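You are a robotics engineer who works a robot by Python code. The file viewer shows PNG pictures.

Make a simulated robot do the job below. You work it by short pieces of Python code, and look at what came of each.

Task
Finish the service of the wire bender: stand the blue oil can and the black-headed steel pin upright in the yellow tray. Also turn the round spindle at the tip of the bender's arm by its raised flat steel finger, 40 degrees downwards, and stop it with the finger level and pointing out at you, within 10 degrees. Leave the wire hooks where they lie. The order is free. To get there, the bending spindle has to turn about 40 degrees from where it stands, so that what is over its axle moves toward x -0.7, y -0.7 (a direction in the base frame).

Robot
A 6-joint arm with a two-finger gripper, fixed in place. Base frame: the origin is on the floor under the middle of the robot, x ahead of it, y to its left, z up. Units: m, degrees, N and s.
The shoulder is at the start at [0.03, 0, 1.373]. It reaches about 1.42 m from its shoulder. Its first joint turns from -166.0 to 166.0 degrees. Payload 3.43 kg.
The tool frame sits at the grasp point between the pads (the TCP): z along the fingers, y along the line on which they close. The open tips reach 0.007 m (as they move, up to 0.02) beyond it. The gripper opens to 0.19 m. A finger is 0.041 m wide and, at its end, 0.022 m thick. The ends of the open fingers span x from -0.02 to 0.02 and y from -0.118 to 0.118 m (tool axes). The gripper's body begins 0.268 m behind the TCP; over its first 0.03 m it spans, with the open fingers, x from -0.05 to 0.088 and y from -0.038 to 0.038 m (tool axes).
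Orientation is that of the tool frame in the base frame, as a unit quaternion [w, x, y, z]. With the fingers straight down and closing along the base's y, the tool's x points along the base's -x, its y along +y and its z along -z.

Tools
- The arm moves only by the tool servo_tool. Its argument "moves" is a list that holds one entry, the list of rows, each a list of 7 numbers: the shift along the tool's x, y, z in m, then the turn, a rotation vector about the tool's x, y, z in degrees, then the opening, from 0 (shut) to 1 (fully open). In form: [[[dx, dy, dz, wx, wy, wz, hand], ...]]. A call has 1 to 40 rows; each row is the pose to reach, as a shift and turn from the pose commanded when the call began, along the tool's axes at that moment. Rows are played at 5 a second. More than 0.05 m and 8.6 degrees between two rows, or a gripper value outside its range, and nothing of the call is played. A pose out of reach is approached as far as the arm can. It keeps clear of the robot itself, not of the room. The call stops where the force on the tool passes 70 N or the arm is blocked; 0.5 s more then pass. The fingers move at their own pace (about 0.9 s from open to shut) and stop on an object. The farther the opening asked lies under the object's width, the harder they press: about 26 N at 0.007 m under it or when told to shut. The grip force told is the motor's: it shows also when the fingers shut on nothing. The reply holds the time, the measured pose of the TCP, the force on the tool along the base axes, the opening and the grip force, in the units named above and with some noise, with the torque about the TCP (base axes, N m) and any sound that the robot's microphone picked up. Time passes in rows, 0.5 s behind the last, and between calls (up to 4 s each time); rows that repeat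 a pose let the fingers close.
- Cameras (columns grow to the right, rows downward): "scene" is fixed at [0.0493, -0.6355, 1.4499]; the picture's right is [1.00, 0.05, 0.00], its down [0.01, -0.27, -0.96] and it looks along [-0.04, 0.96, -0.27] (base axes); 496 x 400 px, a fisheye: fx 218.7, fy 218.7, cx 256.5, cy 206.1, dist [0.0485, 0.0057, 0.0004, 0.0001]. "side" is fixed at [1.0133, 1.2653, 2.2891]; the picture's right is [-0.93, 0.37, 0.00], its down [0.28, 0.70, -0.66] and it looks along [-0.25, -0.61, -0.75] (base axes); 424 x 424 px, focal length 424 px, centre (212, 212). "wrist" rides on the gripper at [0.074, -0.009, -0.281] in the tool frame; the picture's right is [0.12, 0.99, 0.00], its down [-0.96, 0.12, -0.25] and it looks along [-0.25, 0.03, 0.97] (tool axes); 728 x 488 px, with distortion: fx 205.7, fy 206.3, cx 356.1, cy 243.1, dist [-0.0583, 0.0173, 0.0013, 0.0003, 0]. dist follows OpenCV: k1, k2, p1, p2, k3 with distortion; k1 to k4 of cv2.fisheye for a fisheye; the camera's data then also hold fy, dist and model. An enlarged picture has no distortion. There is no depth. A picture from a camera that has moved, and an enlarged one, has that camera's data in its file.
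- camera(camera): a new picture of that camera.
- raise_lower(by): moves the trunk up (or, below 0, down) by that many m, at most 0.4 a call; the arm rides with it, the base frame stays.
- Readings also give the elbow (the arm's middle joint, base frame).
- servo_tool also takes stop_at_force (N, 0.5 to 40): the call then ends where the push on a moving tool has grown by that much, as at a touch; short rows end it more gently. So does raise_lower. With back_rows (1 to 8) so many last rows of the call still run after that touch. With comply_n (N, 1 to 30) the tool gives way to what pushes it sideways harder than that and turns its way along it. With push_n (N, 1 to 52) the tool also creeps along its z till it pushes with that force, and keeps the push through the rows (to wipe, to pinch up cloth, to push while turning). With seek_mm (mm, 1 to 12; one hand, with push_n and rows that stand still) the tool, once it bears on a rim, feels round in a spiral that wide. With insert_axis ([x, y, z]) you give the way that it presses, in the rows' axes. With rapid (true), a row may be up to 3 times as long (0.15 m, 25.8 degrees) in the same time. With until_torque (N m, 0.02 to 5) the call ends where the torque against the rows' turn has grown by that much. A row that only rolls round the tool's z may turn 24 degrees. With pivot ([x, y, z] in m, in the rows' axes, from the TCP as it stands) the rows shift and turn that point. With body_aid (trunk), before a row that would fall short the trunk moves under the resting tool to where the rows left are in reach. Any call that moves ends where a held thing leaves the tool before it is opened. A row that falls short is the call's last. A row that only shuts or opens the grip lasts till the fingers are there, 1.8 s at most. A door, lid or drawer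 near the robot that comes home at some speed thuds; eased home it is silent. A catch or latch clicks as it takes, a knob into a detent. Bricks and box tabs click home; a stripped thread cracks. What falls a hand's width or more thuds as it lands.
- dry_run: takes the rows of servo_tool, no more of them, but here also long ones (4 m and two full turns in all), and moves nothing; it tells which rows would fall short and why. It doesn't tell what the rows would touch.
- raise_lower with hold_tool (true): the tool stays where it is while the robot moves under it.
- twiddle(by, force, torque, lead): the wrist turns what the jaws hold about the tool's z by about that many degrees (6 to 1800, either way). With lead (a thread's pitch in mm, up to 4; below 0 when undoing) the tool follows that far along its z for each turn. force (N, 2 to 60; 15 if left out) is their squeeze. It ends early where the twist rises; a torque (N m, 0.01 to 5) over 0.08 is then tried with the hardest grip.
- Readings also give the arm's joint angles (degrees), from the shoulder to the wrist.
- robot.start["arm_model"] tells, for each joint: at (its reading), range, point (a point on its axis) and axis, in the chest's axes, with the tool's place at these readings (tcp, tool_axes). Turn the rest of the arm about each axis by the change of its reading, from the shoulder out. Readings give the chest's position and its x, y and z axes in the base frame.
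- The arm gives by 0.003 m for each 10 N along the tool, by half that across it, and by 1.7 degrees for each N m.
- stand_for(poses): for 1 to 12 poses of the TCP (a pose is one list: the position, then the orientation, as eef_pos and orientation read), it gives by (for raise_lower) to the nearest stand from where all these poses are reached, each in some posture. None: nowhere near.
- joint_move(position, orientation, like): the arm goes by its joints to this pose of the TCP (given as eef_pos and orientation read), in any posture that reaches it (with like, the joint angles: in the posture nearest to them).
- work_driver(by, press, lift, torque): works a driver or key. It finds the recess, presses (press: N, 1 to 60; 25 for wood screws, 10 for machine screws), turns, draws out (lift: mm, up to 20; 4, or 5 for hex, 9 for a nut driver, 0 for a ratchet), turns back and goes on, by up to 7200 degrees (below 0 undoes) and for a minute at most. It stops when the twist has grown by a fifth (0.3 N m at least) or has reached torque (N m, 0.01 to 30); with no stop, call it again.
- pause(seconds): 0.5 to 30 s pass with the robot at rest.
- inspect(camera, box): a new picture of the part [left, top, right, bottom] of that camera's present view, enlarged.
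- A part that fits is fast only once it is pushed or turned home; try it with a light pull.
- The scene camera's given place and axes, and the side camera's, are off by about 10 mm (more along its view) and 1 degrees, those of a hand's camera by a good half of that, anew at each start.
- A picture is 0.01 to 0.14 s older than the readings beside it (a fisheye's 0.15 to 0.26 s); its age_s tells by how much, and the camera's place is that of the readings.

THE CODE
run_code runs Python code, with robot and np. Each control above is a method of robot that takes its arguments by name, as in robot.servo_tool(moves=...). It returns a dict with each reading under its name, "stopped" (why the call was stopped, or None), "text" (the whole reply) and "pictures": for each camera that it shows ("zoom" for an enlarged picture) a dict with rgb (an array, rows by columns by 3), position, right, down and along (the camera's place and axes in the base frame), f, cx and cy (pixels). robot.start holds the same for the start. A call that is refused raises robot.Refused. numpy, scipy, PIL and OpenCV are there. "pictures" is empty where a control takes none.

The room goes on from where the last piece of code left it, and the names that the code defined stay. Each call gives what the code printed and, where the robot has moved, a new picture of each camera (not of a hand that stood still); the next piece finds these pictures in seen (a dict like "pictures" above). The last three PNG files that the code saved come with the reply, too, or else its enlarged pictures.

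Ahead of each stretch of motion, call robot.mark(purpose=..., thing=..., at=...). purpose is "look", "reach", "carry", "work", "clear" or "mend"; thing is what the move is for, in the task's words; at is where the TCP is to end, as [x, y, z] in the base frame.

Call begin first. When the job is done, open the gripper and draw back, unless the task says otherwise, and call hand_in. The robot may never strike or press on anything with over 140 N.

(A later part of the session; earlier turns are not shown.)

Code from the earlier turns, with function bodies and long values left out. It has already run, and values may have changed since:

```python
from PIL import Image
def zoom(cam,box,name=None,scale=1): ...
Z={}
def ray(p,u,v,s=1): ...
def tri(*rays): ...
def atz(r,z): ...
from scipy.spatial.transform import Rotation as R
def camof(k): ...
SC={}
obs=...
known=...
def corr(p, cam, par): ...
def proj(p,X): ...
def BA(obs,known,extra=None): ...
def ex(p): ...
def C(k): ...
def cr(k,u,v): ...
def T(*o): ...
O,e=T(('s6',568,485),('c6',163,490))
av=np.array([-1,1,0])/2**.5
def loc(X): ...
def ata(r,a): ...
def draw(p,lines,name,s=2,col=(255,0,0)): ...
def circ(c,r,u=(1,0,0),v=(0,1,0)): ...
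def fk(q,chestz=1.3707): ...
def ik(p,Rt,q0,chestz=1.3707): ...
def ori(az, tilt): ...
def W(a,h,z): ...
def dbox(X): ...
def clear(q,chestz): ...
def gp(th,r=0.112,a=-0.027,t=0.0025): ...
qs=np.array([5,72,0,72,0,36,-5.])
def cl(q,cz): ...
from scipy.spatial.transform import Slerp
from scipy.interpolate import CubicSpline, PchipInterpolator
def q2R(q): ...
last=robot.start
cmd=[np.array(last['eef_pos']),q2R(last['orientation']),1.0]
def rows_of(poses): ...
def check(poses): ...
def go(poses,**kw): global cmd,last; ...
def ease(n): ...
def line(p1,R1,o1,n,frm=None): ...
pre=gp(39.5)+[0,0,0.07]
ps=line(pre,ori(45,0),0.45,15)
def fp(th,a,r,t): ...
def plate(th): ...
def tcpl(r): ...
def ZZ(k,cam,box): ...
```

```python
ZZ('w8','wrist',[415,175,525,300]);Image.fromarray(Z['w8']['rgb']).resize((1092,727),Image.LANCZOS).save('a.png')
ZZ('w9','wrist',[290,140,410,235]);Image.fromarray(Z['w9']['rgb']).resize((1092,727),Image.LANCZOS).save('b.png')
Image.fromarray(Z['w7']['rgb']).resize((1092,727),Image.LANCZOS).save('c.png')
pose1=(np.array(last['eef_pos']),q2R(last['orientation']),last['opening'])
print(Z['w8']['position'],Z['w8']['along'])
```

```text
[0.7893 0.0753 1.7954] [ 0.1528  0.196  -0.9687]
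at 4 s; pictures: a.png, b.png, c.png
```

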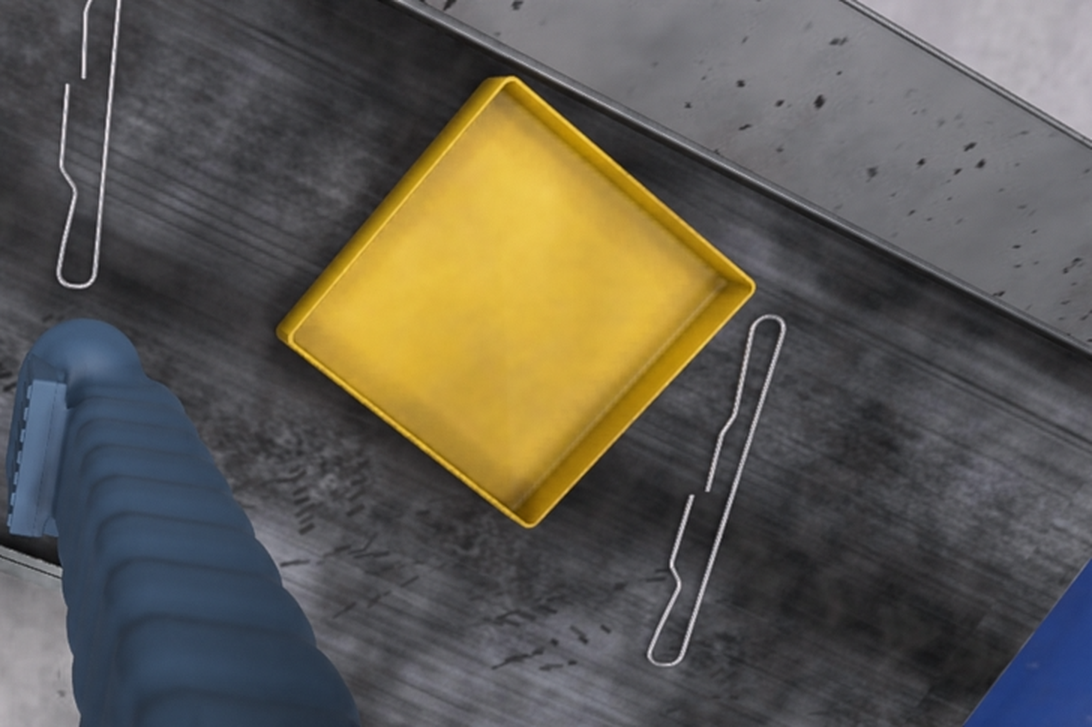

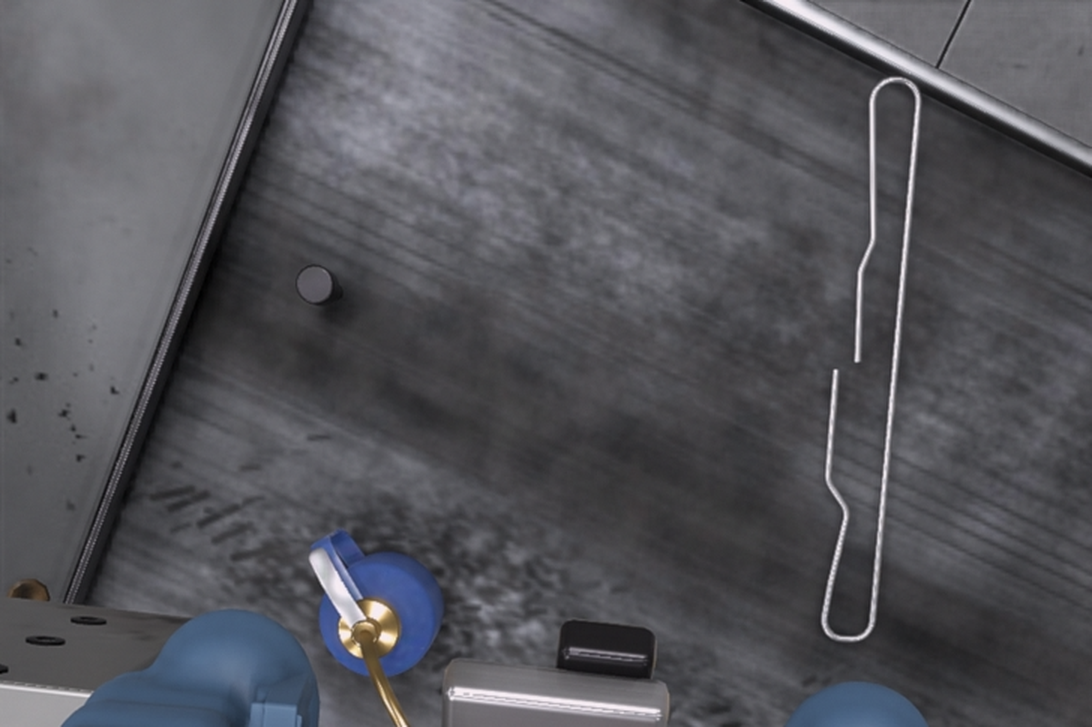

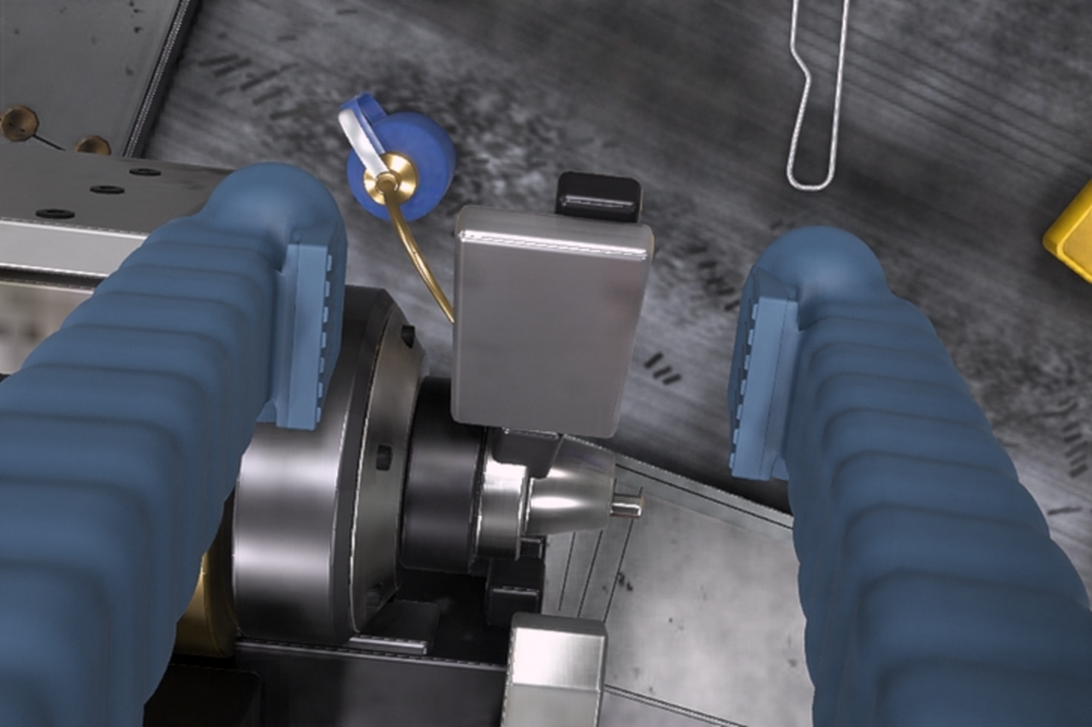

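```python
add={'tA':('w8',515,77),'tB':('w8',290,343),'tC':('w8',530,526),'tD':('w8',754,287),'h2n':('w8',708,491),'h2f':('w8',692,495),
'pintop':('w9',315,284),'h1n':('w9',857,361),'h1f':('w9',836,370),'h1k1':('w9',829,483),'h1k2':('w9',846,512),'h1k3':('w9',862,269),'h1k4':('w9',873,241),
'P1':('w7',458,234),'P2':('w7',650,258),'sppin':('w7',641,508)}
for n,o in add.items(): obs[n].append(o)
obs['cone']=[('s6',568,485),('c6',163,490),('w7',614,491)]
obs['P3']=[('s1',592,486),('w7',614,437)]
obs['P4']=[('s1',438,443),('w7',451,419)]
obs['neck']=[('c2',293,172),('w1',531,395),('w9',364,632)]
obs['pad-+']=[('w7',329,247),('s8',338,80)]
obs['pad--']=[('w7',317,430),('s8',272,153)]
obs['pad++']=[('w7',757,296),('c9',270,344)]
obs['pad+-']=[('w7',730,476),('s8',524,213)]
def ex2(p):
    out=ex(p)
    p1,R1,o=pose1
    l={k:R1.T@(p[k]-p1) for k in ['pad-+','pad--','pad++','pad+-']}
    m=np.mean(list(l.values()),0)
    out+=[m[0]/0.0007,m[1]/0.0007]
    out+=[(v[2]-m[2])/0.0007 for v in l.values()]
    out+=[(abs(v[1])-o/2)/0.001 for v in l.values()]
    return out
P,pts=BA(obs,known,ex2)
print({k:np.round(pose1[1].T@(pts[k]-pose1[0]),4) for k in ['pad-+','pad--','pad++','pad+-']})
Oold=O.copy();O=pts['cone']
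for k in ['P1','P2','P3','P4']: print(k,loc(pts[k]))
```

```text
tA [0.3335 0.4104 0.7357] [0.0017 0.002  0.0044] [[1.8, -1.6], [0.9, 3.9], [-0.7, -1.7], [-4.4, -1.6]]
tB [0.6178 0.4888 0.7359] [0.0016 0.0021 0.0043] [[0.2, 1.1], [1.3, 0.7], [0.3, 1.1], [0.0, -2.5]]
tC [0.5364 0.7912 0.7359] [0.0018 0.0026 0.0044] [[0.3, 0.5], [-3.2, -1.0], [0.3, 0.6], [1.4, 1.9]]
tD [0.2525 0.7152 0.7355] [0.0021 0.0023 0.0045] [[0.1, -0.7], [-0.3, 1.8], [2.0, 0.1]]
h2n [0.369  0.8914 0.7004] [0.002  0.0027 0.0044] [[-0.7, -0.1], [0.6, 1.2], [-0.9, 0.4], [0.7, -0.3]]
h2f [0.3847 0.8863 0.7006] [0.002  0.0027 0.0044] [[-0.3, -0.3], [-0.2, 0.5], [-0.9, 0.4], [0.5, 1.2]]
pintop [ 0.8751 -0.0756  0.7756] [0.002  0.0017 0.0038] [[-1.1, -0.8], [0.5, 0.5], [-1.7, 0.6], [-0.9, -0.2]]
pinfoot [ 0.8751 -0.0757  0.6974] [0.0022 0.0018 0.0041] [[0.0, -0.3], [-1.1, -0.3], [0.2, -1.1]]
h1n [0.6244 0.1818 0.7004] [0.0014 0.0014 0.0043] [[0.3, 0.2], [0.3, 1.3], [0.2, 0.2], [1.2, 0.8]]
h1f [0.6393 0.1772 0.7006] [0.0014 0.0014 0.0043] [[0.1, 0.2], [0.7, -0.1], [-0.2, -0.7], [0.7, 0.3]]
h1k1 [0.6877 0.234  0.6993] [0.0015 0.0015 0.0042] [[-0.7, 0.9], [-0.4, -1.3], [-0.8, -0.4], [-0.7, -1.8]]
h1k2 [0.6898 0.2588 0.7013] [0.0015 0.0015 0.0042] [[-0.0, -0.4], [0.1, 1.1], [1.1, 1.3], [1.4, -0.5]]
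h1k3 [0.5881 0.1346 0.6997] [0.0013 0.0014 0.0042] [[0.5, -0.1], [-0.2, -0.4], [-0.7, -0.5], [-1.5, 1.1]]
h1k4 [0.5695 0.1242 0.7   ] [0.0013 0.0014 0.0042] [[-1.0, 0.8], [-0.1, -0.3], [-0.1, 0.1], [0.9, -1.9]]
fing+ [ 0.6207 -0.1115  1.5303] [0.0015 0.0022 0.0023] [[-0.1, -2.2], [0.2, 2.9]]
fing- [ 0.6218 -0.3292  1.5302] [0.0017 0.003  0.0025] [[0.5, 0.3]]
P2 [0.8117 0.1455 1.4627] [0.0008 0.0008 0.0024] [[-6.9, -0.5], [1.5, -2.2], [1.4, -0.7], [-0.1, -0.1]]
P1 [0.8451 0.1115 1.4631] [0.0009 0.0009 0.0024] [[0.9, -0.1], [-1.3, 0.3], [0.0, 0.0], [1.4, 1.3]]
sppin [0.8759 0.2315 1.3657] [0.001  0.0011 0.0027] [[0.6, -0.3], [0.7, 0.9], [0.1, 0.7]]
cone [0.8789 0.218  1.3717] [0.0009 0.001  0.0026] [[1.3, 0.5], [0.3, -0.8], [-4.2, 0.4]]
P3 [0.8591 0.193  1.4082] [0.001  0.0011 0.0027] [[1.0, -0.0], [-1.1, 0.5]]
P4 [0.8933 0.1586 1.407 ] [0.0011 0.0011 0.0027] [[-1.5, -0.1], [1.5, -0.6]]
neck [0.9833 0.1104 0.8249] [0.0026 0.002  0.0042] [[1.6, -0.1], [0.4, -2.1], [1.2, 1.0]]
pad-+ [0.8521 0.0902 1.538 ] [0.0008 0.0008 0.0025] [[-2.0, -0.3], [1.2, 2.2]]
pad-- [0.8785 0.117  1.5374] [0.0008 0.0008 0.0025] [[-1.0, 0.5], [-0.1, -1.7]]
pad++ [0.7932 0.1496 1.538 ] [0.0008 0.0008 0.0025] [[0.5, 0.2], [-2.3, -0.9]]
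pad+- [0.8191 0.1761 1.5383] [0.0008 0.0008 0.0025] [[2.6, -0.5], [-1.1, 1.4]]
side [ 0.0031  0.0032 -0.0008] [ 0.42 -0.36 -0.07]
scene [ 0.0005  0.0045 -0.0007] [0.17 0.12 0.7 ]
wrist [ 0.0087 -0.0016  0.0022] [-0.12  0.17  0.03]
{'pad-+': array([ 0.0187, -0.0423, -0.0227]), 'pad--': array([-0.019 , -0.0418, -0.0221]), 'pad++': array([ 0.0189,  0.0413, -0.0224]), 'pad+-': array([-0.0183,  0.0419, -0.0226])}
P1 [-0.0514  0.0993  0.0914]
P2 [-0.0037  0.0989  0.091 ]
P3 [-0.0036  0.0317  0.0365]
P4 [-0.0522  0.0319  0.0353]
at 4 s; pictures: none, as the robot has not moved
```

```python
def sync(o=None):
    global cmd
    cmd=[np.array(last['eef_pos']),q2R(last['orientation']),cmd[2] if o is None else o]
sync()
G0=gp(39.7,r=0.11,a=-0.0277)+[0,0,-0.006]
ps=line(G0,ori(45,0),0.40,7)
ps+= [(G0,ori(45,0),0.0)]
print(G0,check(ps))
robot.mark(purpose='reach',thing="the spindle's raised flat steel finger",at=G0.tolist())
r=go(ps)
```

```text
[0.83981958 0.1396994  1.4379331 ] (8, np.float64(0.0173), np.float64(0.09))
t: 6.9
eef_pos: [0.8409, 0.1402, 1.4371]
orientation: [-0.002, -0.384, 0.923, -0.003]
wrist_force: [-1.3, -0.9, 2.2]
torque: [0.11, 0.33, 0.28]
opening: 0.0499
gripper_force: 25.4
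joint angles: [-10.0, 39.0, 0.0, 48.0, -0.4, 92.9, -35.2]
elbow: [0.4173, 0.0679, 1.7884]
joints allow a turn about the tool's z of: [200.0, -130.0]
trunk travel left (down, up): [-0.35, 0.09]
chest position: [0.0016, -0.0009, 1.3707]
chest axes: [[1.0, 0.0, -0.0009], [0.0, 1.0, 0.0], [0.0009, 0.0, 1.0]]
err [ 0.0011  0.0005 -0.0008] [-0.41  0.08  0.18]
at 7 s; pictures: scene, wrist, side
```

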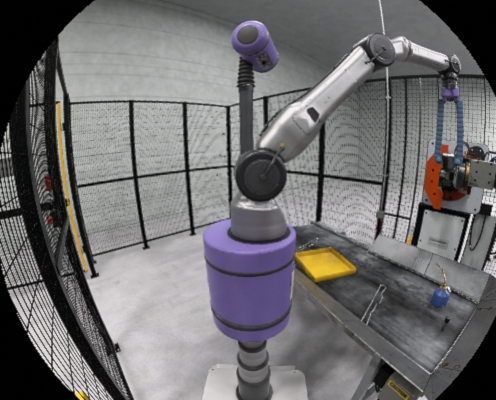

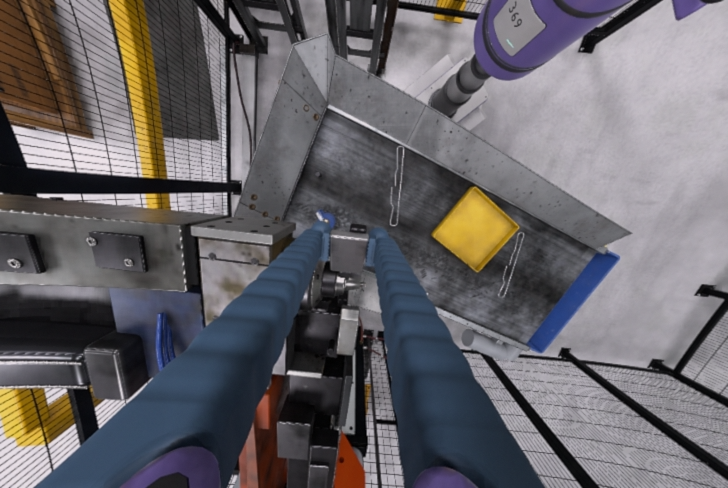

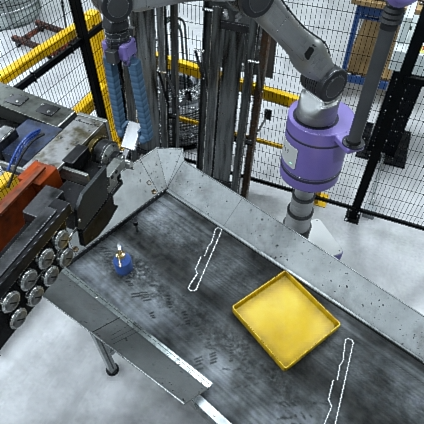

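```python
def arc(deg,n):
    p0,R0,o=cmd;out=[]
    for s in ease(n):
        Q=R.from_rotvec(-av*np.radians(deg*s)).as_matrix()
        out.append((O+Q@(p0-O),Q@R0,o))
    return out
ps=arc(40,16)
print(check(ps),robot.dry_run(moves=[rows_of(ps)])['text'])
robot.mark(purpose='work',thing="the round spindle, by its flat steel finger",at=ps[-1][0].tolist())
r=go(ps,stop_at_force=35)
draw(ZZ('w10','wrist',[290,195,410,305]),plate(0),'a.png',1.5)
draw(ZZ('s9','side',[90,110,170,190]),plate(0),'b.png',2)
draw(ZZ('c10','scene',[425,135,480,200]),plate(0),'c.png',2)
```

```text
(16, np.float64(0.0072), np.float64(3.9)) every row is in reach
t: 11.1
eef_pos: [0.8253, 0.1244, 1.3731]
orientation: [0.319, -0.361, 0.867, 0.129]
wrist_force: [5.0, 3.9, 10.9]
torque: [0.1, -0.12, -0.09]
opening: 0.0497
gripper_force: 25.2
joint angles: [6.0, 18.8, 0.0, 105.6, 51.4, 39.6, -87.4]
elbow: [0.2536, -0.0257, 1.8983]
joints allow a turn about the tool's z of: [260.0, -80.0]
trunk travel left (down, up): [-0.35, 0.09]
chest position: [0.0011, -0.0008, 1.3707]
chest axes: [[1.0, 0.0, -0.0005], [0.0, 1.0, -0.0001], [0.0005, 0.0001, 1.0]]
err [0.0018 0.001  0.004 ] [-0.1  -0.44  0.07]
at 11 s; pictures: scene, wrist, side, a.png, b.png, c.png
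```

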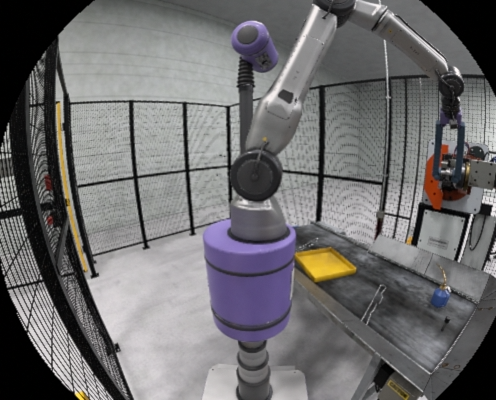

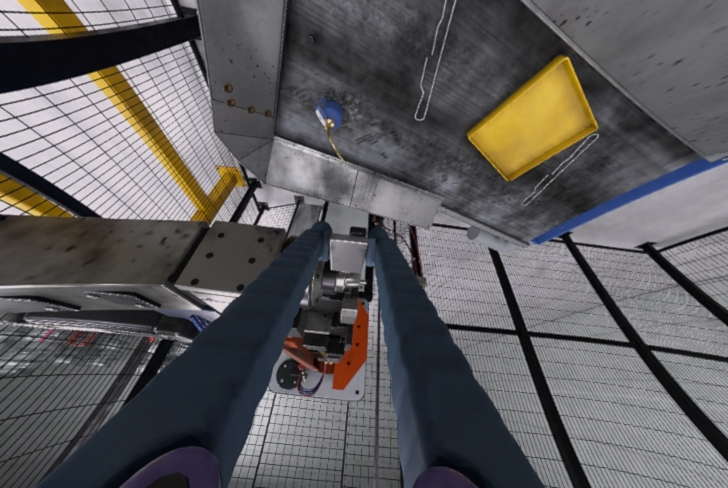

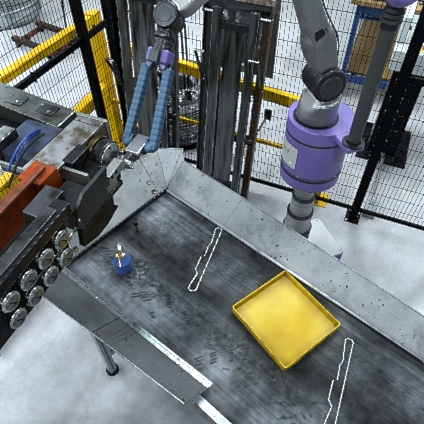

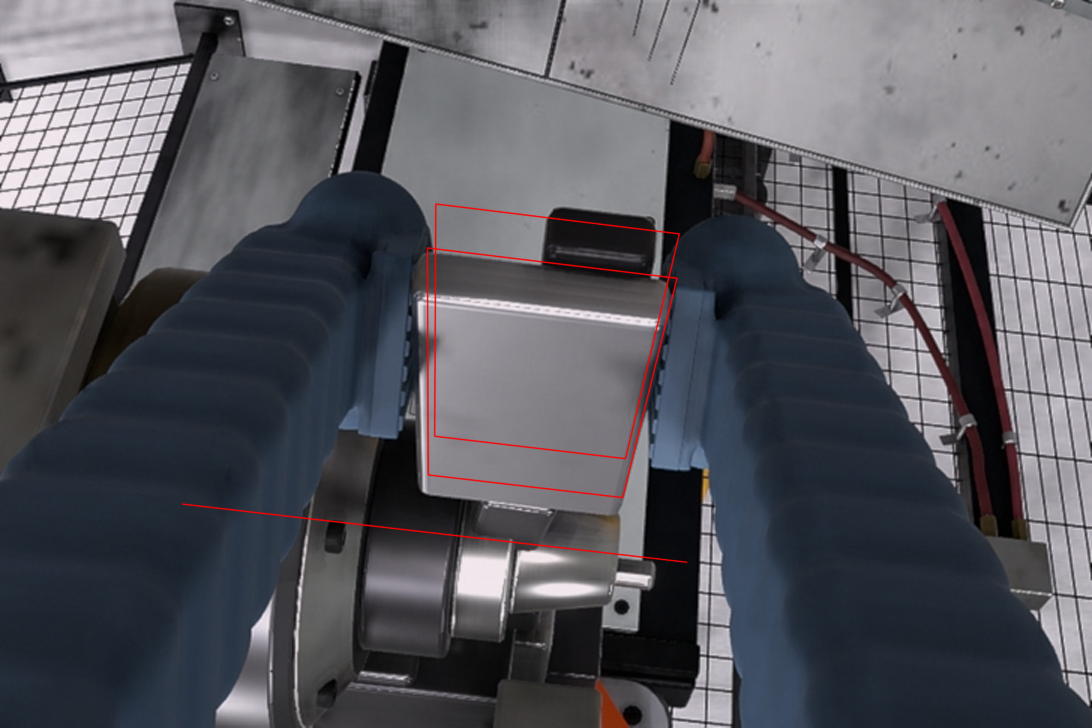

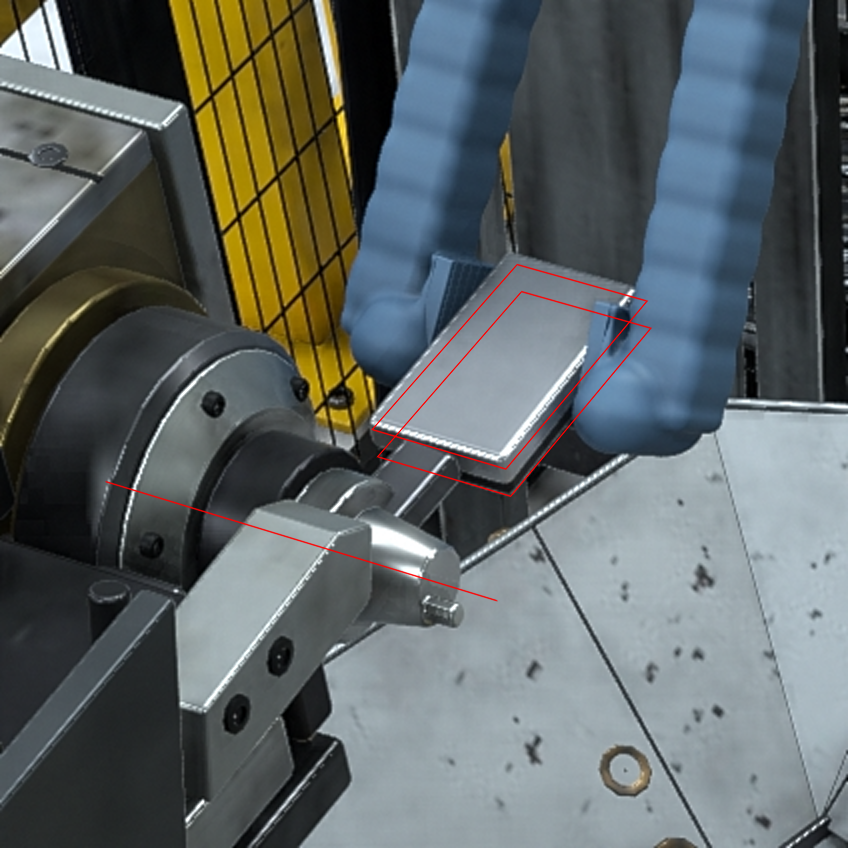

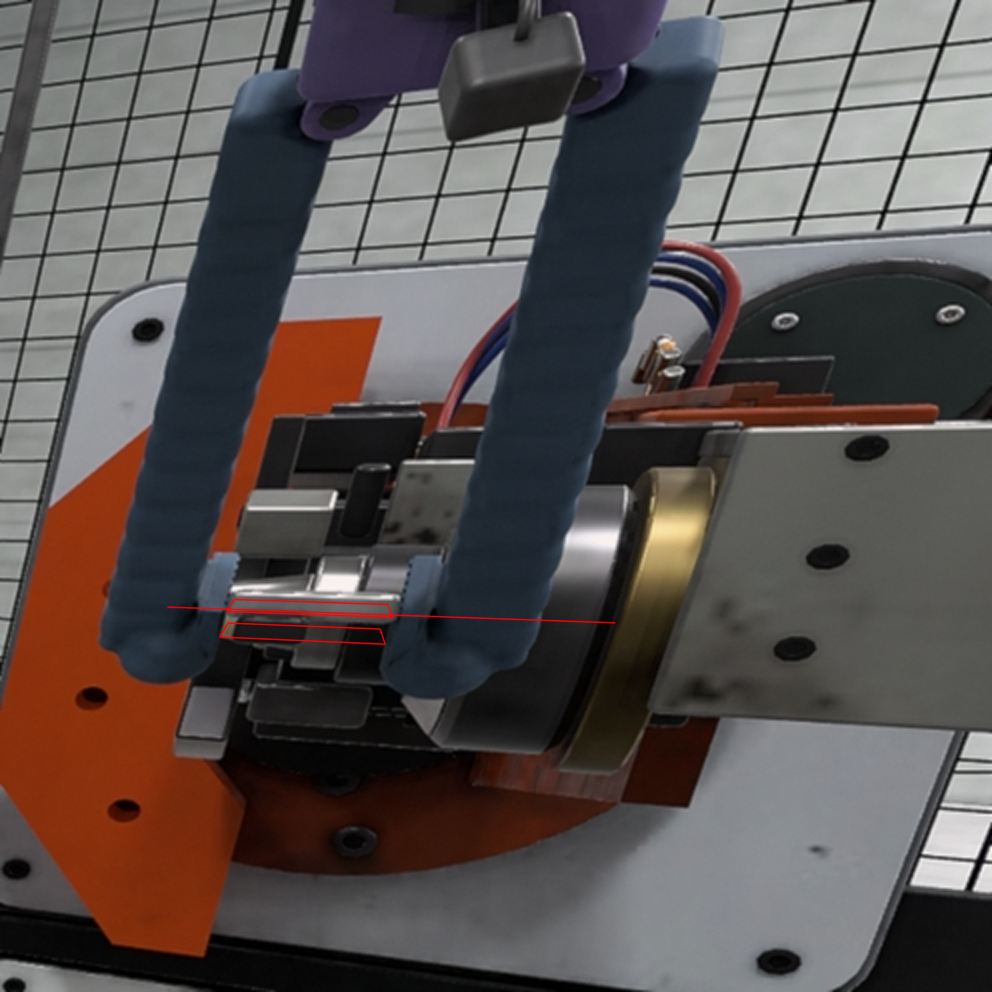

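```python
Z['sf']=robot.start['pictures']['side'];SC['sf']=1
o1,d1=cr('w8',845,0);_,d2=cr('w8',1092,145);n=np.cross(d1,d2)
for uv in [(185,163),(300,238),(424,318)]:
    o,d=cr('sf',*uv);t=(o1-o)@n/(d@n);X=o+t*d;print('apron edge',np.round(X,3),round(np.hypot(*X[:2]),3))
print('tip',[loc(T(*o)[0]) for o in ([('s9',513,253),('w10',420,296)],[('s9',636,288),('w10',660,322)],[('s9',372,425),('w10',420,492)],[('s9',503,463),('w10',620,513)])])
# can axis and spout direction
print('neck',pts['neck'],'lever',T(('s2',288,387),('w1',451,372),('c2',403,271),('w9',314,553)))
ZZ('w11','wrist',[290,80,380,170]);Image.fromarray(Z['w11']['rgb']).resize((1092,727),Image.LANCZOS).save('a.png')
ZZ('c11','scene',[420,255,465,315]);Image.fromarray(Z['c11']['rgb']).resize((992,992),Image.LANCZOS).save('b.png')
```

```text
apron edge [ 0.52  -0.384  0.768] 0.647
apron edge [0.201 0.295 0.766] 0.356
apron edge [-0.046  0.829  0.776] 0.831
tip [array([-0.0502,  0.1333,  0.0156]), array([-0.0047,  0.1333,  0.0152]), array([-0.0512,  0.0459,  0.011 ]), array([-0.0031,  0.0458,  0.011 ])]
neck [0.98328007 0.11038393 0.82485431] lever (array([0.97718525, 0.05167541, 0.81636141]), [0.001, 0.0006, 0.001, 0.0005])
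at 11 s; pictures: a.png, b.png
```

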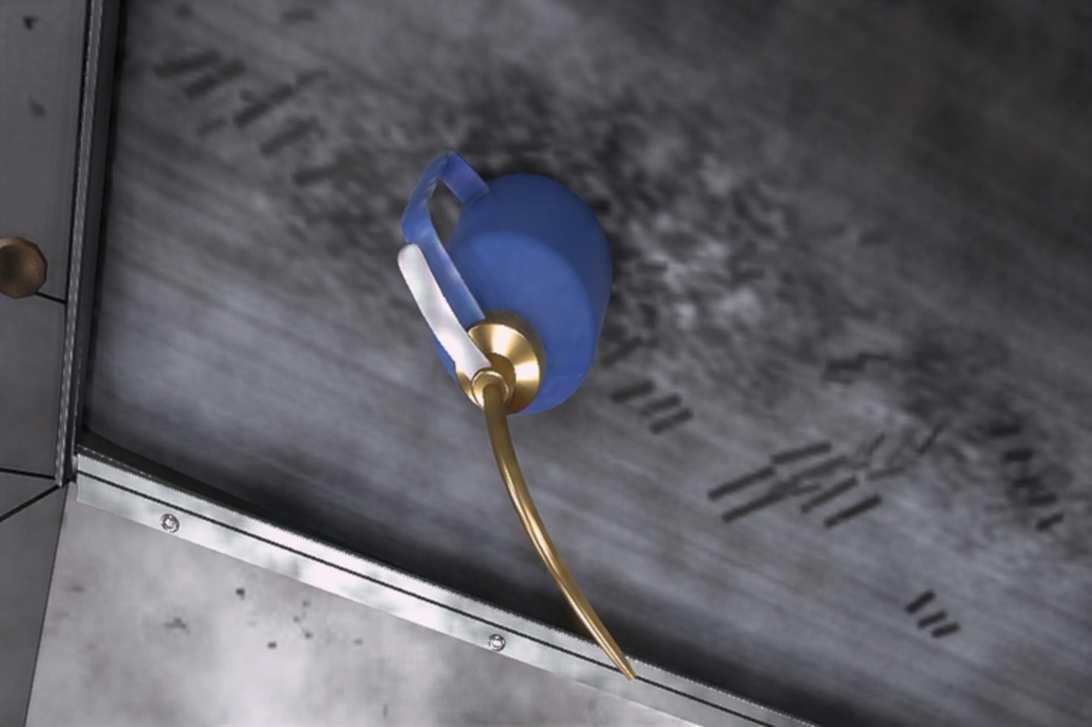

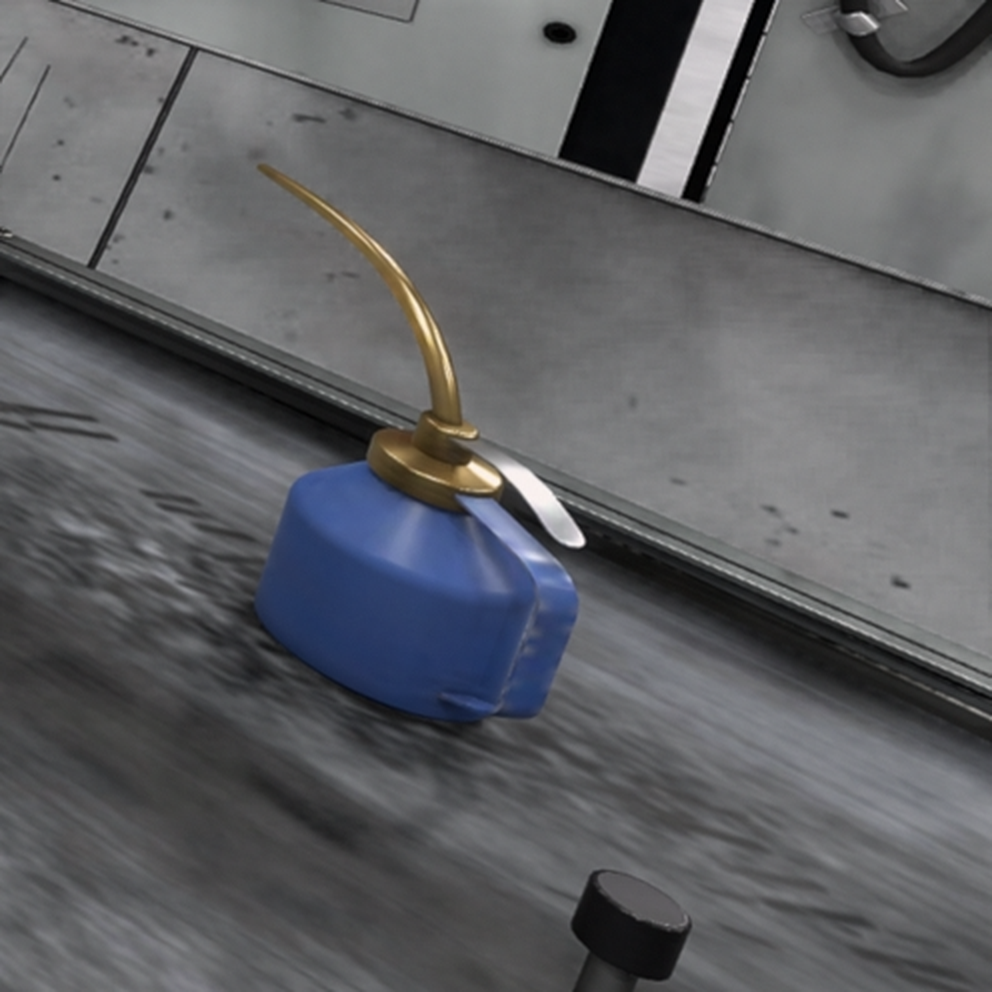

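```python
def sim(poses,cz,q=None,every=2):
    q=np.array(last['joint angles'] if q is None else q,float)
    for i,(p,Rt,o) in enumerate(poses):
        q,e=ik(p,Rt,q,cz)
        if i%every==0 or i==len(poses)-1: print(i,np.round(p,3),np.round(q).astype(int),round(e,4),cl(q,cz),'tcp',round(dbox(p),3))
    return q
ps=arc(3,3)
robot.mark(purpose='work',thing="the round spindle, by its flat steel finger",at=ps[-1][0].tolist())
r=go(ps)
ZZ('w12','wrist',[290,195,410,305]);draw(ZZ('s10','side',[90,110,170,190]),plate(0),'b.png',2)
back=W(-0.035,0.23,0.02)
ps=[(cmd[0],cmd[1],0.45)]
ps+=line(back,ori(55,33),0.6,9,frm=ps[-1])
print(check(ps));q=sim(ps,1.37)
robot.mark(purpose='clear',thing="the spindle's flat steel finger",at=back.tolist())
r=go(ps)
draw(ZZ('s11','side',[90,110,170,190]),plate(0),'b.png',2)
draw(ZZ('c12','scene',[425,135,480,200]),plate(0),'c.png',2)
```

```text
t: 11.9
eef_pos: [0.8252, 0.1244, 1.367]
orientation: [0.338, -0.358, 0.859, 0.138]
wrist_force: [4.9, 5.6, 9.7]
torque: [-0.06, -0.02, -0.1]
opening: 0.0497
gripper_force: 25.0
joint angles: [7.1, 19.0, 0.0, 108.2, 58.3, 39.0, -95.0]
elbow: [0.2556, -0.0301, 1.8962]
joints allow a turn about the tool's z of: [270.0, -70.0]
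trunk travel left (down, up): [-0.35, 0.09]
chest position: [0.0013, -0.0008, 1.3707]
chest axes: [[1.0, 0.0, -0.0006], [0.0, 1.0, -0.0001], [0.0006, 0.0001, 1.0]]
err [0.0015 0.0008 0.0035] [-0.31 -0.09  0.14]
(10, np.float64(0.0221), np.float64(2.45))
0 [0.824 0.124 1.364] [  7  19   0 108  59  39 -96] 0.0 {'upper': 0.692, 'fore': 0.375, 'elb': 0.623, 'hand': 0.221, 'cam': 0.251} tcp 0.0
2 [0.814 0.113 1.367] [  8  19   0 108  56  41 -94] 0.0 {'upper': 0.695, 'fore': 0.388, 'elb': 0.631, 'hand': 0.233, 'cam': 0.265} tcp 0.0
4 [0.79  0.085 1.375] [ 11  18   0 106  49  46 -92] 0.0 {'upper': 0.702, 'fore': 0.417, 'elb': 0.648, 'hand': 0.263, 'cam': 0.3} tcp 0.012
6 [0.762 0.054 1.385] [ 13  17   0 104  43  51 -91] 0.0 {'upper': 0.708, 'fore': 0.45, 'elb': 0.667, 'hand': 0.296, 'cam': 0.339} tcp 0.054
8 [0.744 0.033 1.391] [ 15  16   0 103  39  55 -90] 0.0 {'upper': 0.711, 'fore': 0.47, 'elb': 0.677, 'hand': 0.317, 'cam': 0.364} tcp 0.082
9 [0.741 0.031 1.392] [ 15  16   0 102  38  55 -90] 0.0 {'upper': 0.711, 'fore': 0.472, 'elb': 0.679, 'hand': 0.32, 'cam': 0.367} tcp 0.086
t: 15.0
eef_pos: [0.7413, 0.0315, 1.3898]
orientation: [0.25, -0.447, 0.849, 0.13]
wrist_force: [0.3, -0.2, 0.3]
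torque: [-0.03, 0.03, 0.01]
opening: 0.1139
gripper_force: 0.1
joint angles: [14.8, 16.2, 0.0, 102.4, 38.0, 55.6, -90.8]
elbow: [0.2267, -0.053, 1.9083]
joints allow a turn about the tool's z of: [260.0, -80.0]
trunk travel left (down, up): [-0.35, 0.09]
chest position: [0.0018, -0.0008, 1.3707]
chest axes: [[1.0, 0.0, -0.0011], [0.0, 1.0, -0.0001], [0.0011, 0.0001, 1.0]]
err [ 0.0002  0.0009 -0.0019] [-0.31  0.02  0.49]
at 15 s; pictures: scene, wrist, side, b.png, c.png
```

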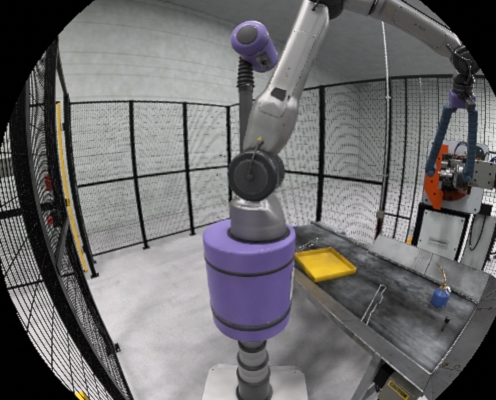

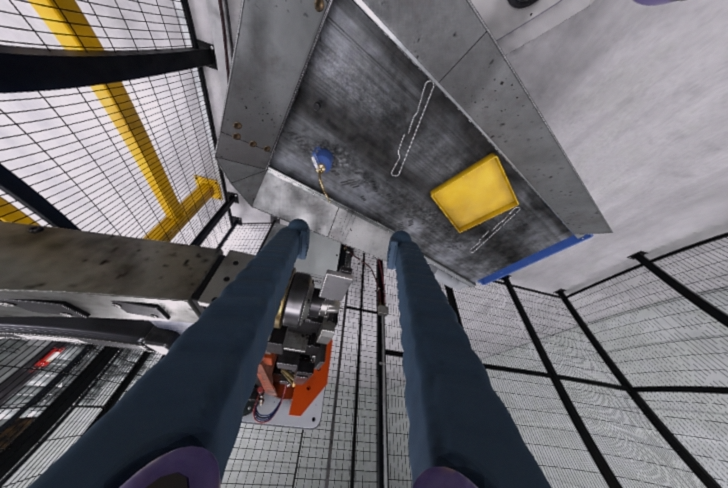

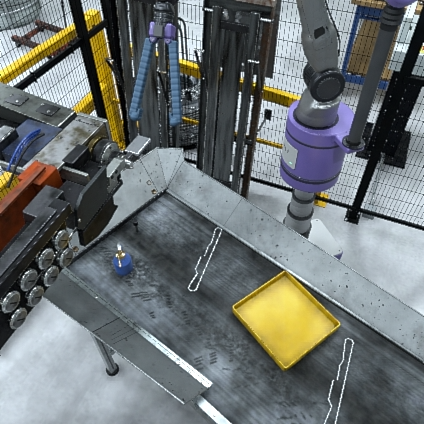

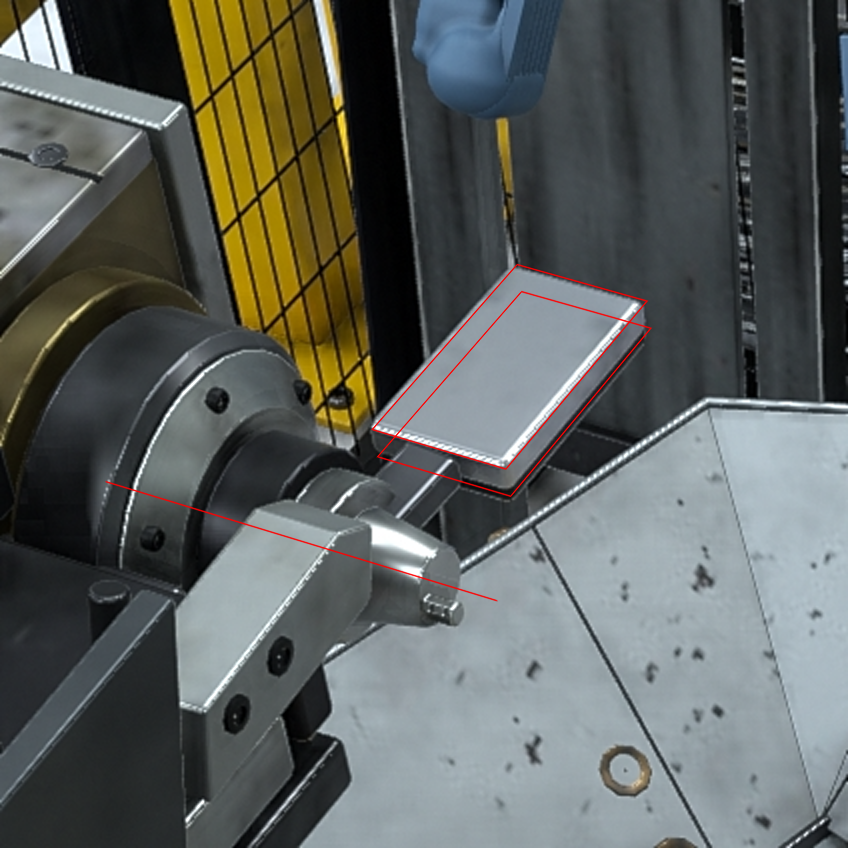

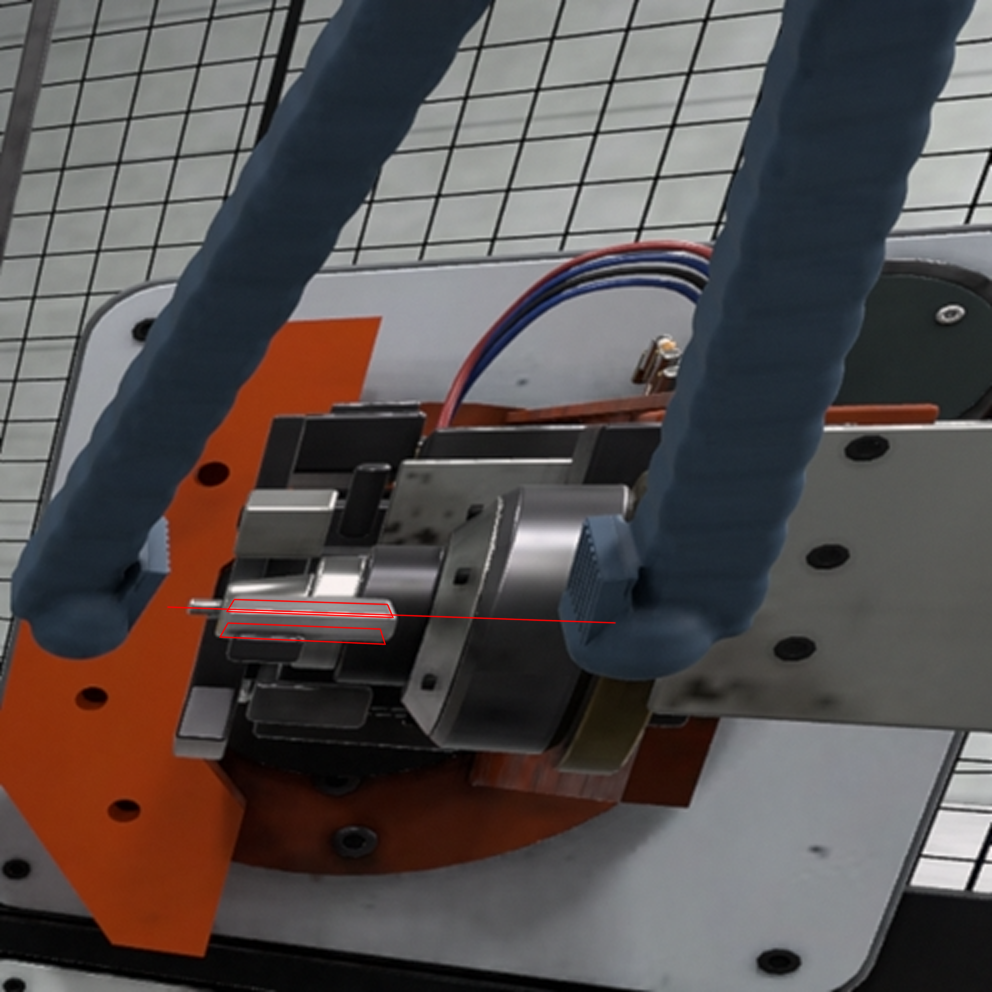

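```python
def curve(wps,n,frm=None):
    # smooth path through (p,R,o) waypoints, eased at both ends
    w=[tuple(frm or cmd)]+list(wps)
    Pn=np.array([x[0] for x in w]);d=np.r_[0,np.cumsum(np.linalg.norm(np.diff(Pn,axis=0),axis=1))];u=d/d[-1]
    cs=PchipInterpolator(u,Pn);sl=Slerp(u,R.from_matrix([x[1] for x in w]));os_=[x[2] for x in w]
    uu=np.linspace(0,1,400);L=np.r_[0,np.cumsum(np.linalg.norm(np.diff(cs(uu),axis=0),axis=1))];L/=L[-1]
    t=(np.arange(n)+0.5)/n;v=np.minimum(1,np.minimum(np.sin(np.pi/2*np.minimum(t/0.25,1)),np.sin(np.pi/2*np.minimum((1-t)/0.3,1))));s=np.cumsum(v)/v.sum()
    out=[]
    for x in s:
        ui=min(float(np.interp(x,L,uu)),1);out.append((cs(ui),sl(ui).as_matrix(),float(np.interp(ui,u,os_))))
    return out
Rc=ori(66,30)
can=np.array([0.9833,0.1104,0.736])
prec=can-0.15*Rc[:,2]
st=(np.array(last['eef_pos'])-[0,0,0.3],q2R(last['orientation']),0.6)
print(cl(last['joint angles'],1.07))
ps=curve([(np.array([0.87,0.025,0.95]),ori(62,31),0.68),(prec,Rc,0.7)],11,frm=st)
q=sim(ps,1.07)
q=sim(line(can,Rc,0.7,6,frm=ps[-1]),1.07,q)
```

```text
{'upper': 0.617, 'fore': 0.314, 'elb': 0.502, 'hand': 0.23, 'cam': 0.32}
0 [0.748 0.031 1.082] [ 15  17   0 102  38  55 -91] 0.0 {'upper': 0.607, 'fore': 0.306, 'elb': 0.491, 'hand': 0.225, 'cam': 0.316} tcp 0.274
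2 [0.789 0.027 1.037] [ 14  24   0  98  38  54 -94] 0.0 {'upper': 0.552, 'fore': 0.278, 'elb': 0.439, 'hand': 0.218, 'cam': 0.31} tcp 0.292
4 [0.836 0.025 0.986] [ 13  31   0  92  38  54 -96] 0.0 {'upper': 0.489, 'fore': 0.256, 'elb': 0.382, 'hand': 0.227, 'cam': 0.316} tcp 0.323
6 [0.884 0.026 0.935] [ 12  38   0  85  38  54 -97] 0.0 {'upper': 0.429, 'fore': 0.245, 'elb': 0.33, 'hand': 0.228, 'cam': 0.315} tcp 0.347
8 [0.931 0.036 0.887] [ 11  46   0  77  36  55 -96] 0.0 {'upper': 0.376, 'fore': 0.22, 'elb': 0.284, 'hand': 0.212, 'cam': 0.3} tcp 0.375
10 [0.953 0.042 0.866] [ 10  49   0  72  36  56 -96] 0.0 {'upper': 0.353, 'fore': 0.204, 'elb': 0.264, 'hand': 0.202, 'cam': 0.296} tcp 0.39
0 [0.955 0.046 0.857] [ 10  50   0  72  36  56 -96] 0.0 {'upper': 0.349, 'fore': 0.203, 'elb': 0.26, 'hand': 0.202, 'cam': 0.299} tcp 0.397
2 [0.968 0.076 0.801] [  8  54   0  72  38  52 -97] 0.0 {'upper': 0.32, 'fore': 0.207, 'elb': 0.232, 'hand': 0.207, 'cam': 0.322} tcp 0.446
4 [0.981 0.106 0.745] [  5  58   0  71  39  48 -97] 0.0 {'upper': 0.293, 'fore': 0.204, 'elb': 0.212, 'hand': 0.23, 'cam': 0.355} tcp 0.498
5 [0.983 0.11  0.736] [  5  59   0  70  40  48 -98] 0.0 {'upper': 0.289, 'fore': 0.204, 'elb': 0.211, 'hand': 0.235, 'cam': 0.361} tcp 0.507
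at 15 s; pictures: none, as the robot has not moved
```

```python
robot.mark(purpose='reach',thing="the blue oil can",at=can.tolist())
last=robot.raise_lower(by=-0.3);print(last['text'])
assert last['stopped'] is None
sync(0.6)
ps=curve([(np.array([0.87,0.025,0.95]),ori(62,31),0.68),(prec,Rc,0.7)],11)
print(check(ps))
r=go(ps)
def canlines(c,z0=0.6975): return [circ((c[0],c[1],z0),0.038),circ((c[0],c[1],z0+0.068),0.038),circ((c[0],c[1],z0+0.103),0.02)]
def pinlines(c,z0=0.6975): return [circ((c[0],c[1],z0),0.0055),circ((c[0],c[1],z0+0.055),0.0115),circ((c[0],c[1],z0+0.078),0.0115)]
draw(ZZ('w13','wrist',[280,170,430,300]),canlines(can),'a.png',1.5)
draw(ZZ('s12','side',[85,180,185,290]),canlines(can)+tcpl(last),'b.png',2)
```

```text
t: 19.3
eef_pos: [0.7406, 0.0303, 1.0905]
orientation: [0.25, -0.447, 0.849, 0.13]
wrist_force: [0.6, 1.0, 0.0]
torque: [0.03, 0.04, -0.01]
opening: 0.1139
gripper_force: 0.2
joint angles: [14.8, 16.3, 0.0, 102.3, 38.0, 55.6, -90.7]
elbow: [0.2285, -0.0538, 1.6084]
trunk travel left (down, up): [-0.05, 0.39]
chest position: [0.0014, -0.0001, 1.0723]
chest axes: [[1.0, 0.0, -0.0008], [0.0, 1.0, 0.0], [0.0008, 0.0, 1.0]]
(11, np.float64(0.0351), np.float64(1.24))
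t: 22.0
eef_pos: [0.9545, 0.0424, 0.8662]
orientation: [0.216, -0.525, 0.811, 0.141]
wrist_force: [0.2, -0.5, 0.1]
torque: [0.0, -0.04, -0.02]
opening: 0.1327
gripper_force: 0.1
joint angles: [9.9, 49.1, 0.0, 72.3, 35.6, 56.4, -95.4]
elbow: [0.4846, -0.0801, 1.4132]
joints allow a turn about the tool's z of: [260.0, -70.0]
trunk travel left (down, up): [-0.05, 0.39]
chest position: [0.0017, -0.0001, 1.0722]
chest axes: [[1.0, 0.0, -0.001], [0.0, 1.0, 0.0], [0.001, 0.0, 1.0]]
err [0.0017 0.0005 0.0003] [-0.05  0.14 -0.14]
at 22 s; pictures: scene, wrist, side, a.png, b.png
```

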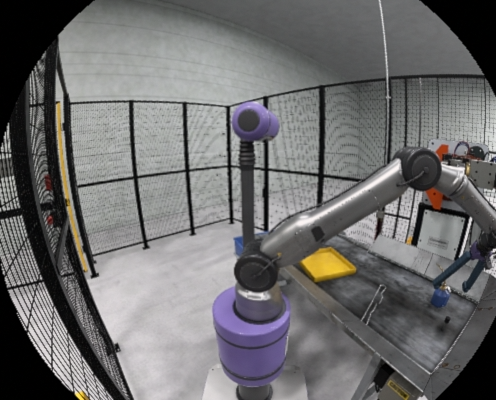

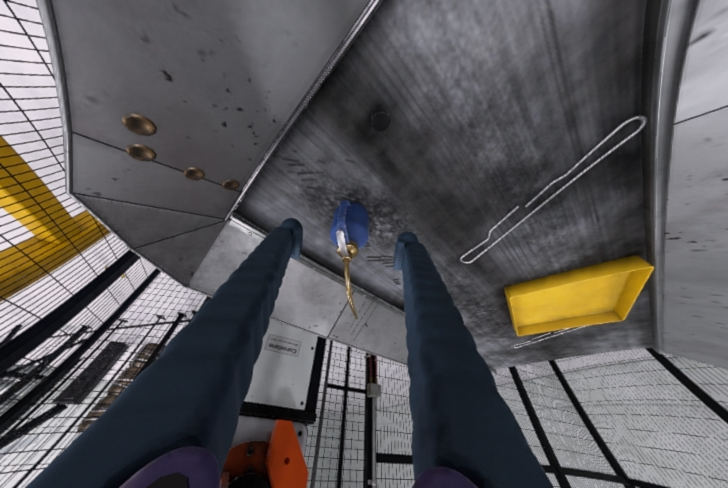

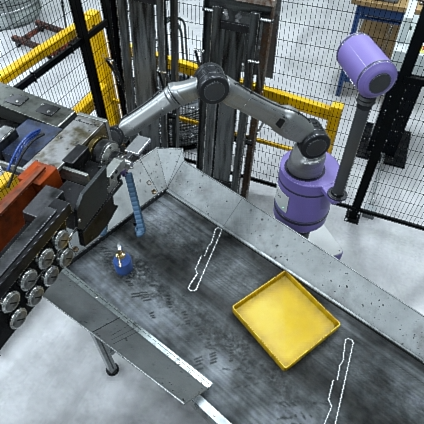

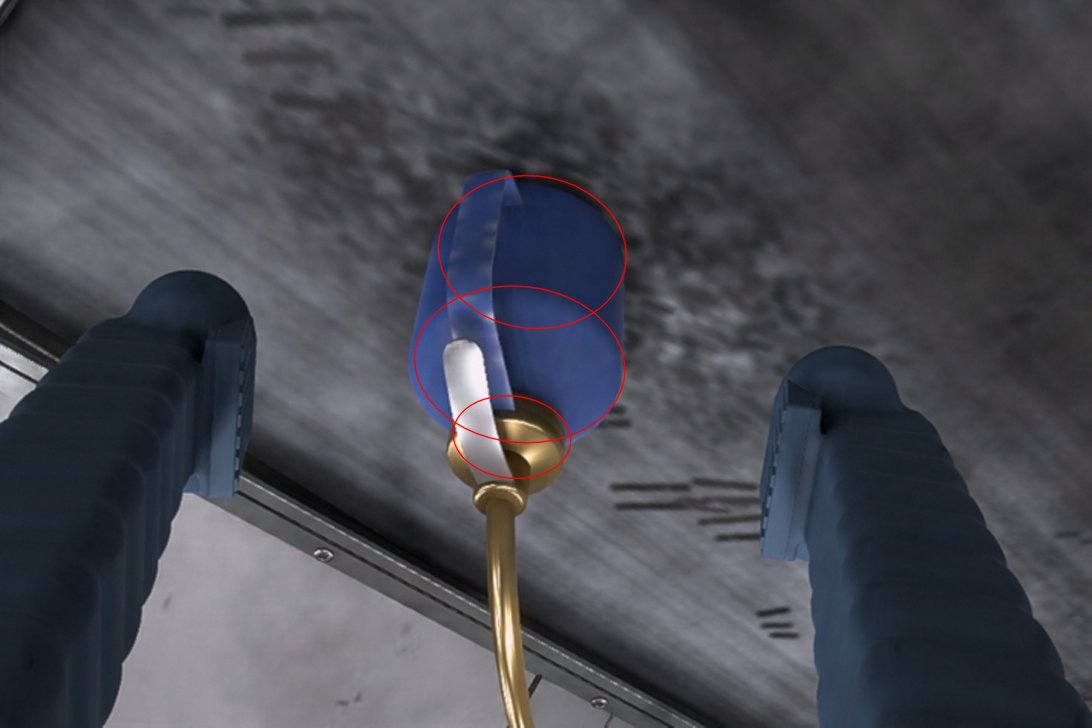

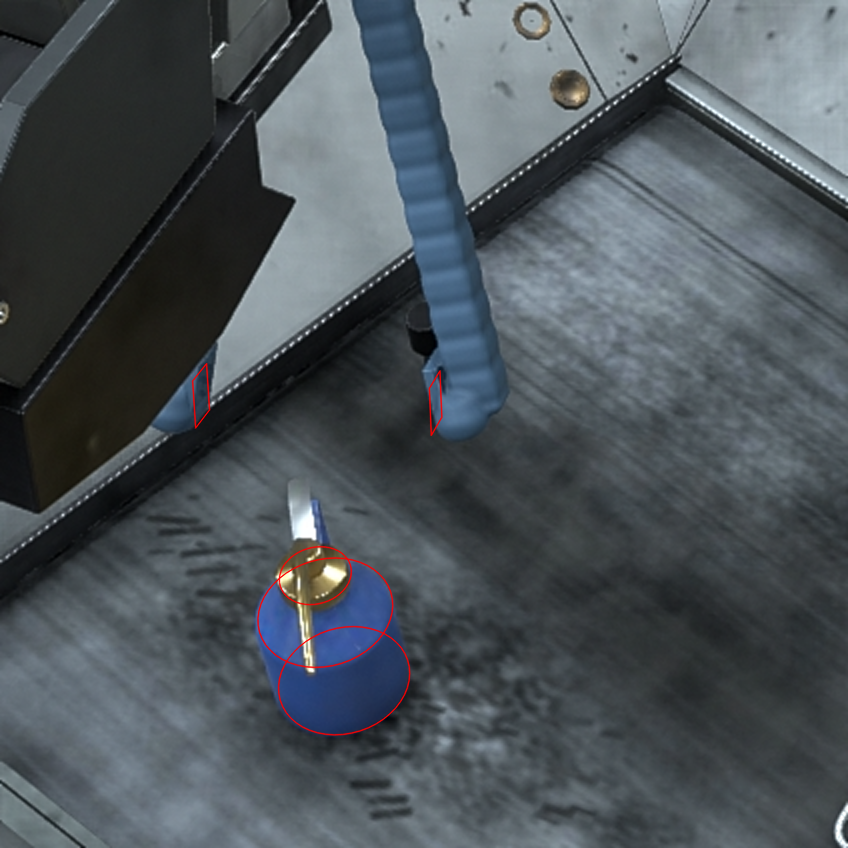

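```python
def ZS(k,cam,box,name):
    ZZ(k,cam,box);s=SC[k];im=Z[k]['rgb'];Image.fromarray(im).resize((int(im.shape[1]*s),int(im.shape[0]*s)),Image.LANCZOS).save(name)
ZS('w14','wrist',[345,90,415,150],'a.png')
im=np.array(Image.open('a.png')).astype(float);Image.fromarray((255*(im/255)**0.6).astype('uint8')).save('a.png')
ZS('w15','wrist',[450,170,570,270],'b.png')
ZS('w16','wrist',[495,245,665,355],'c.png')
```

```text
at 22 s; pictures: a.png, b.png, c.png
```

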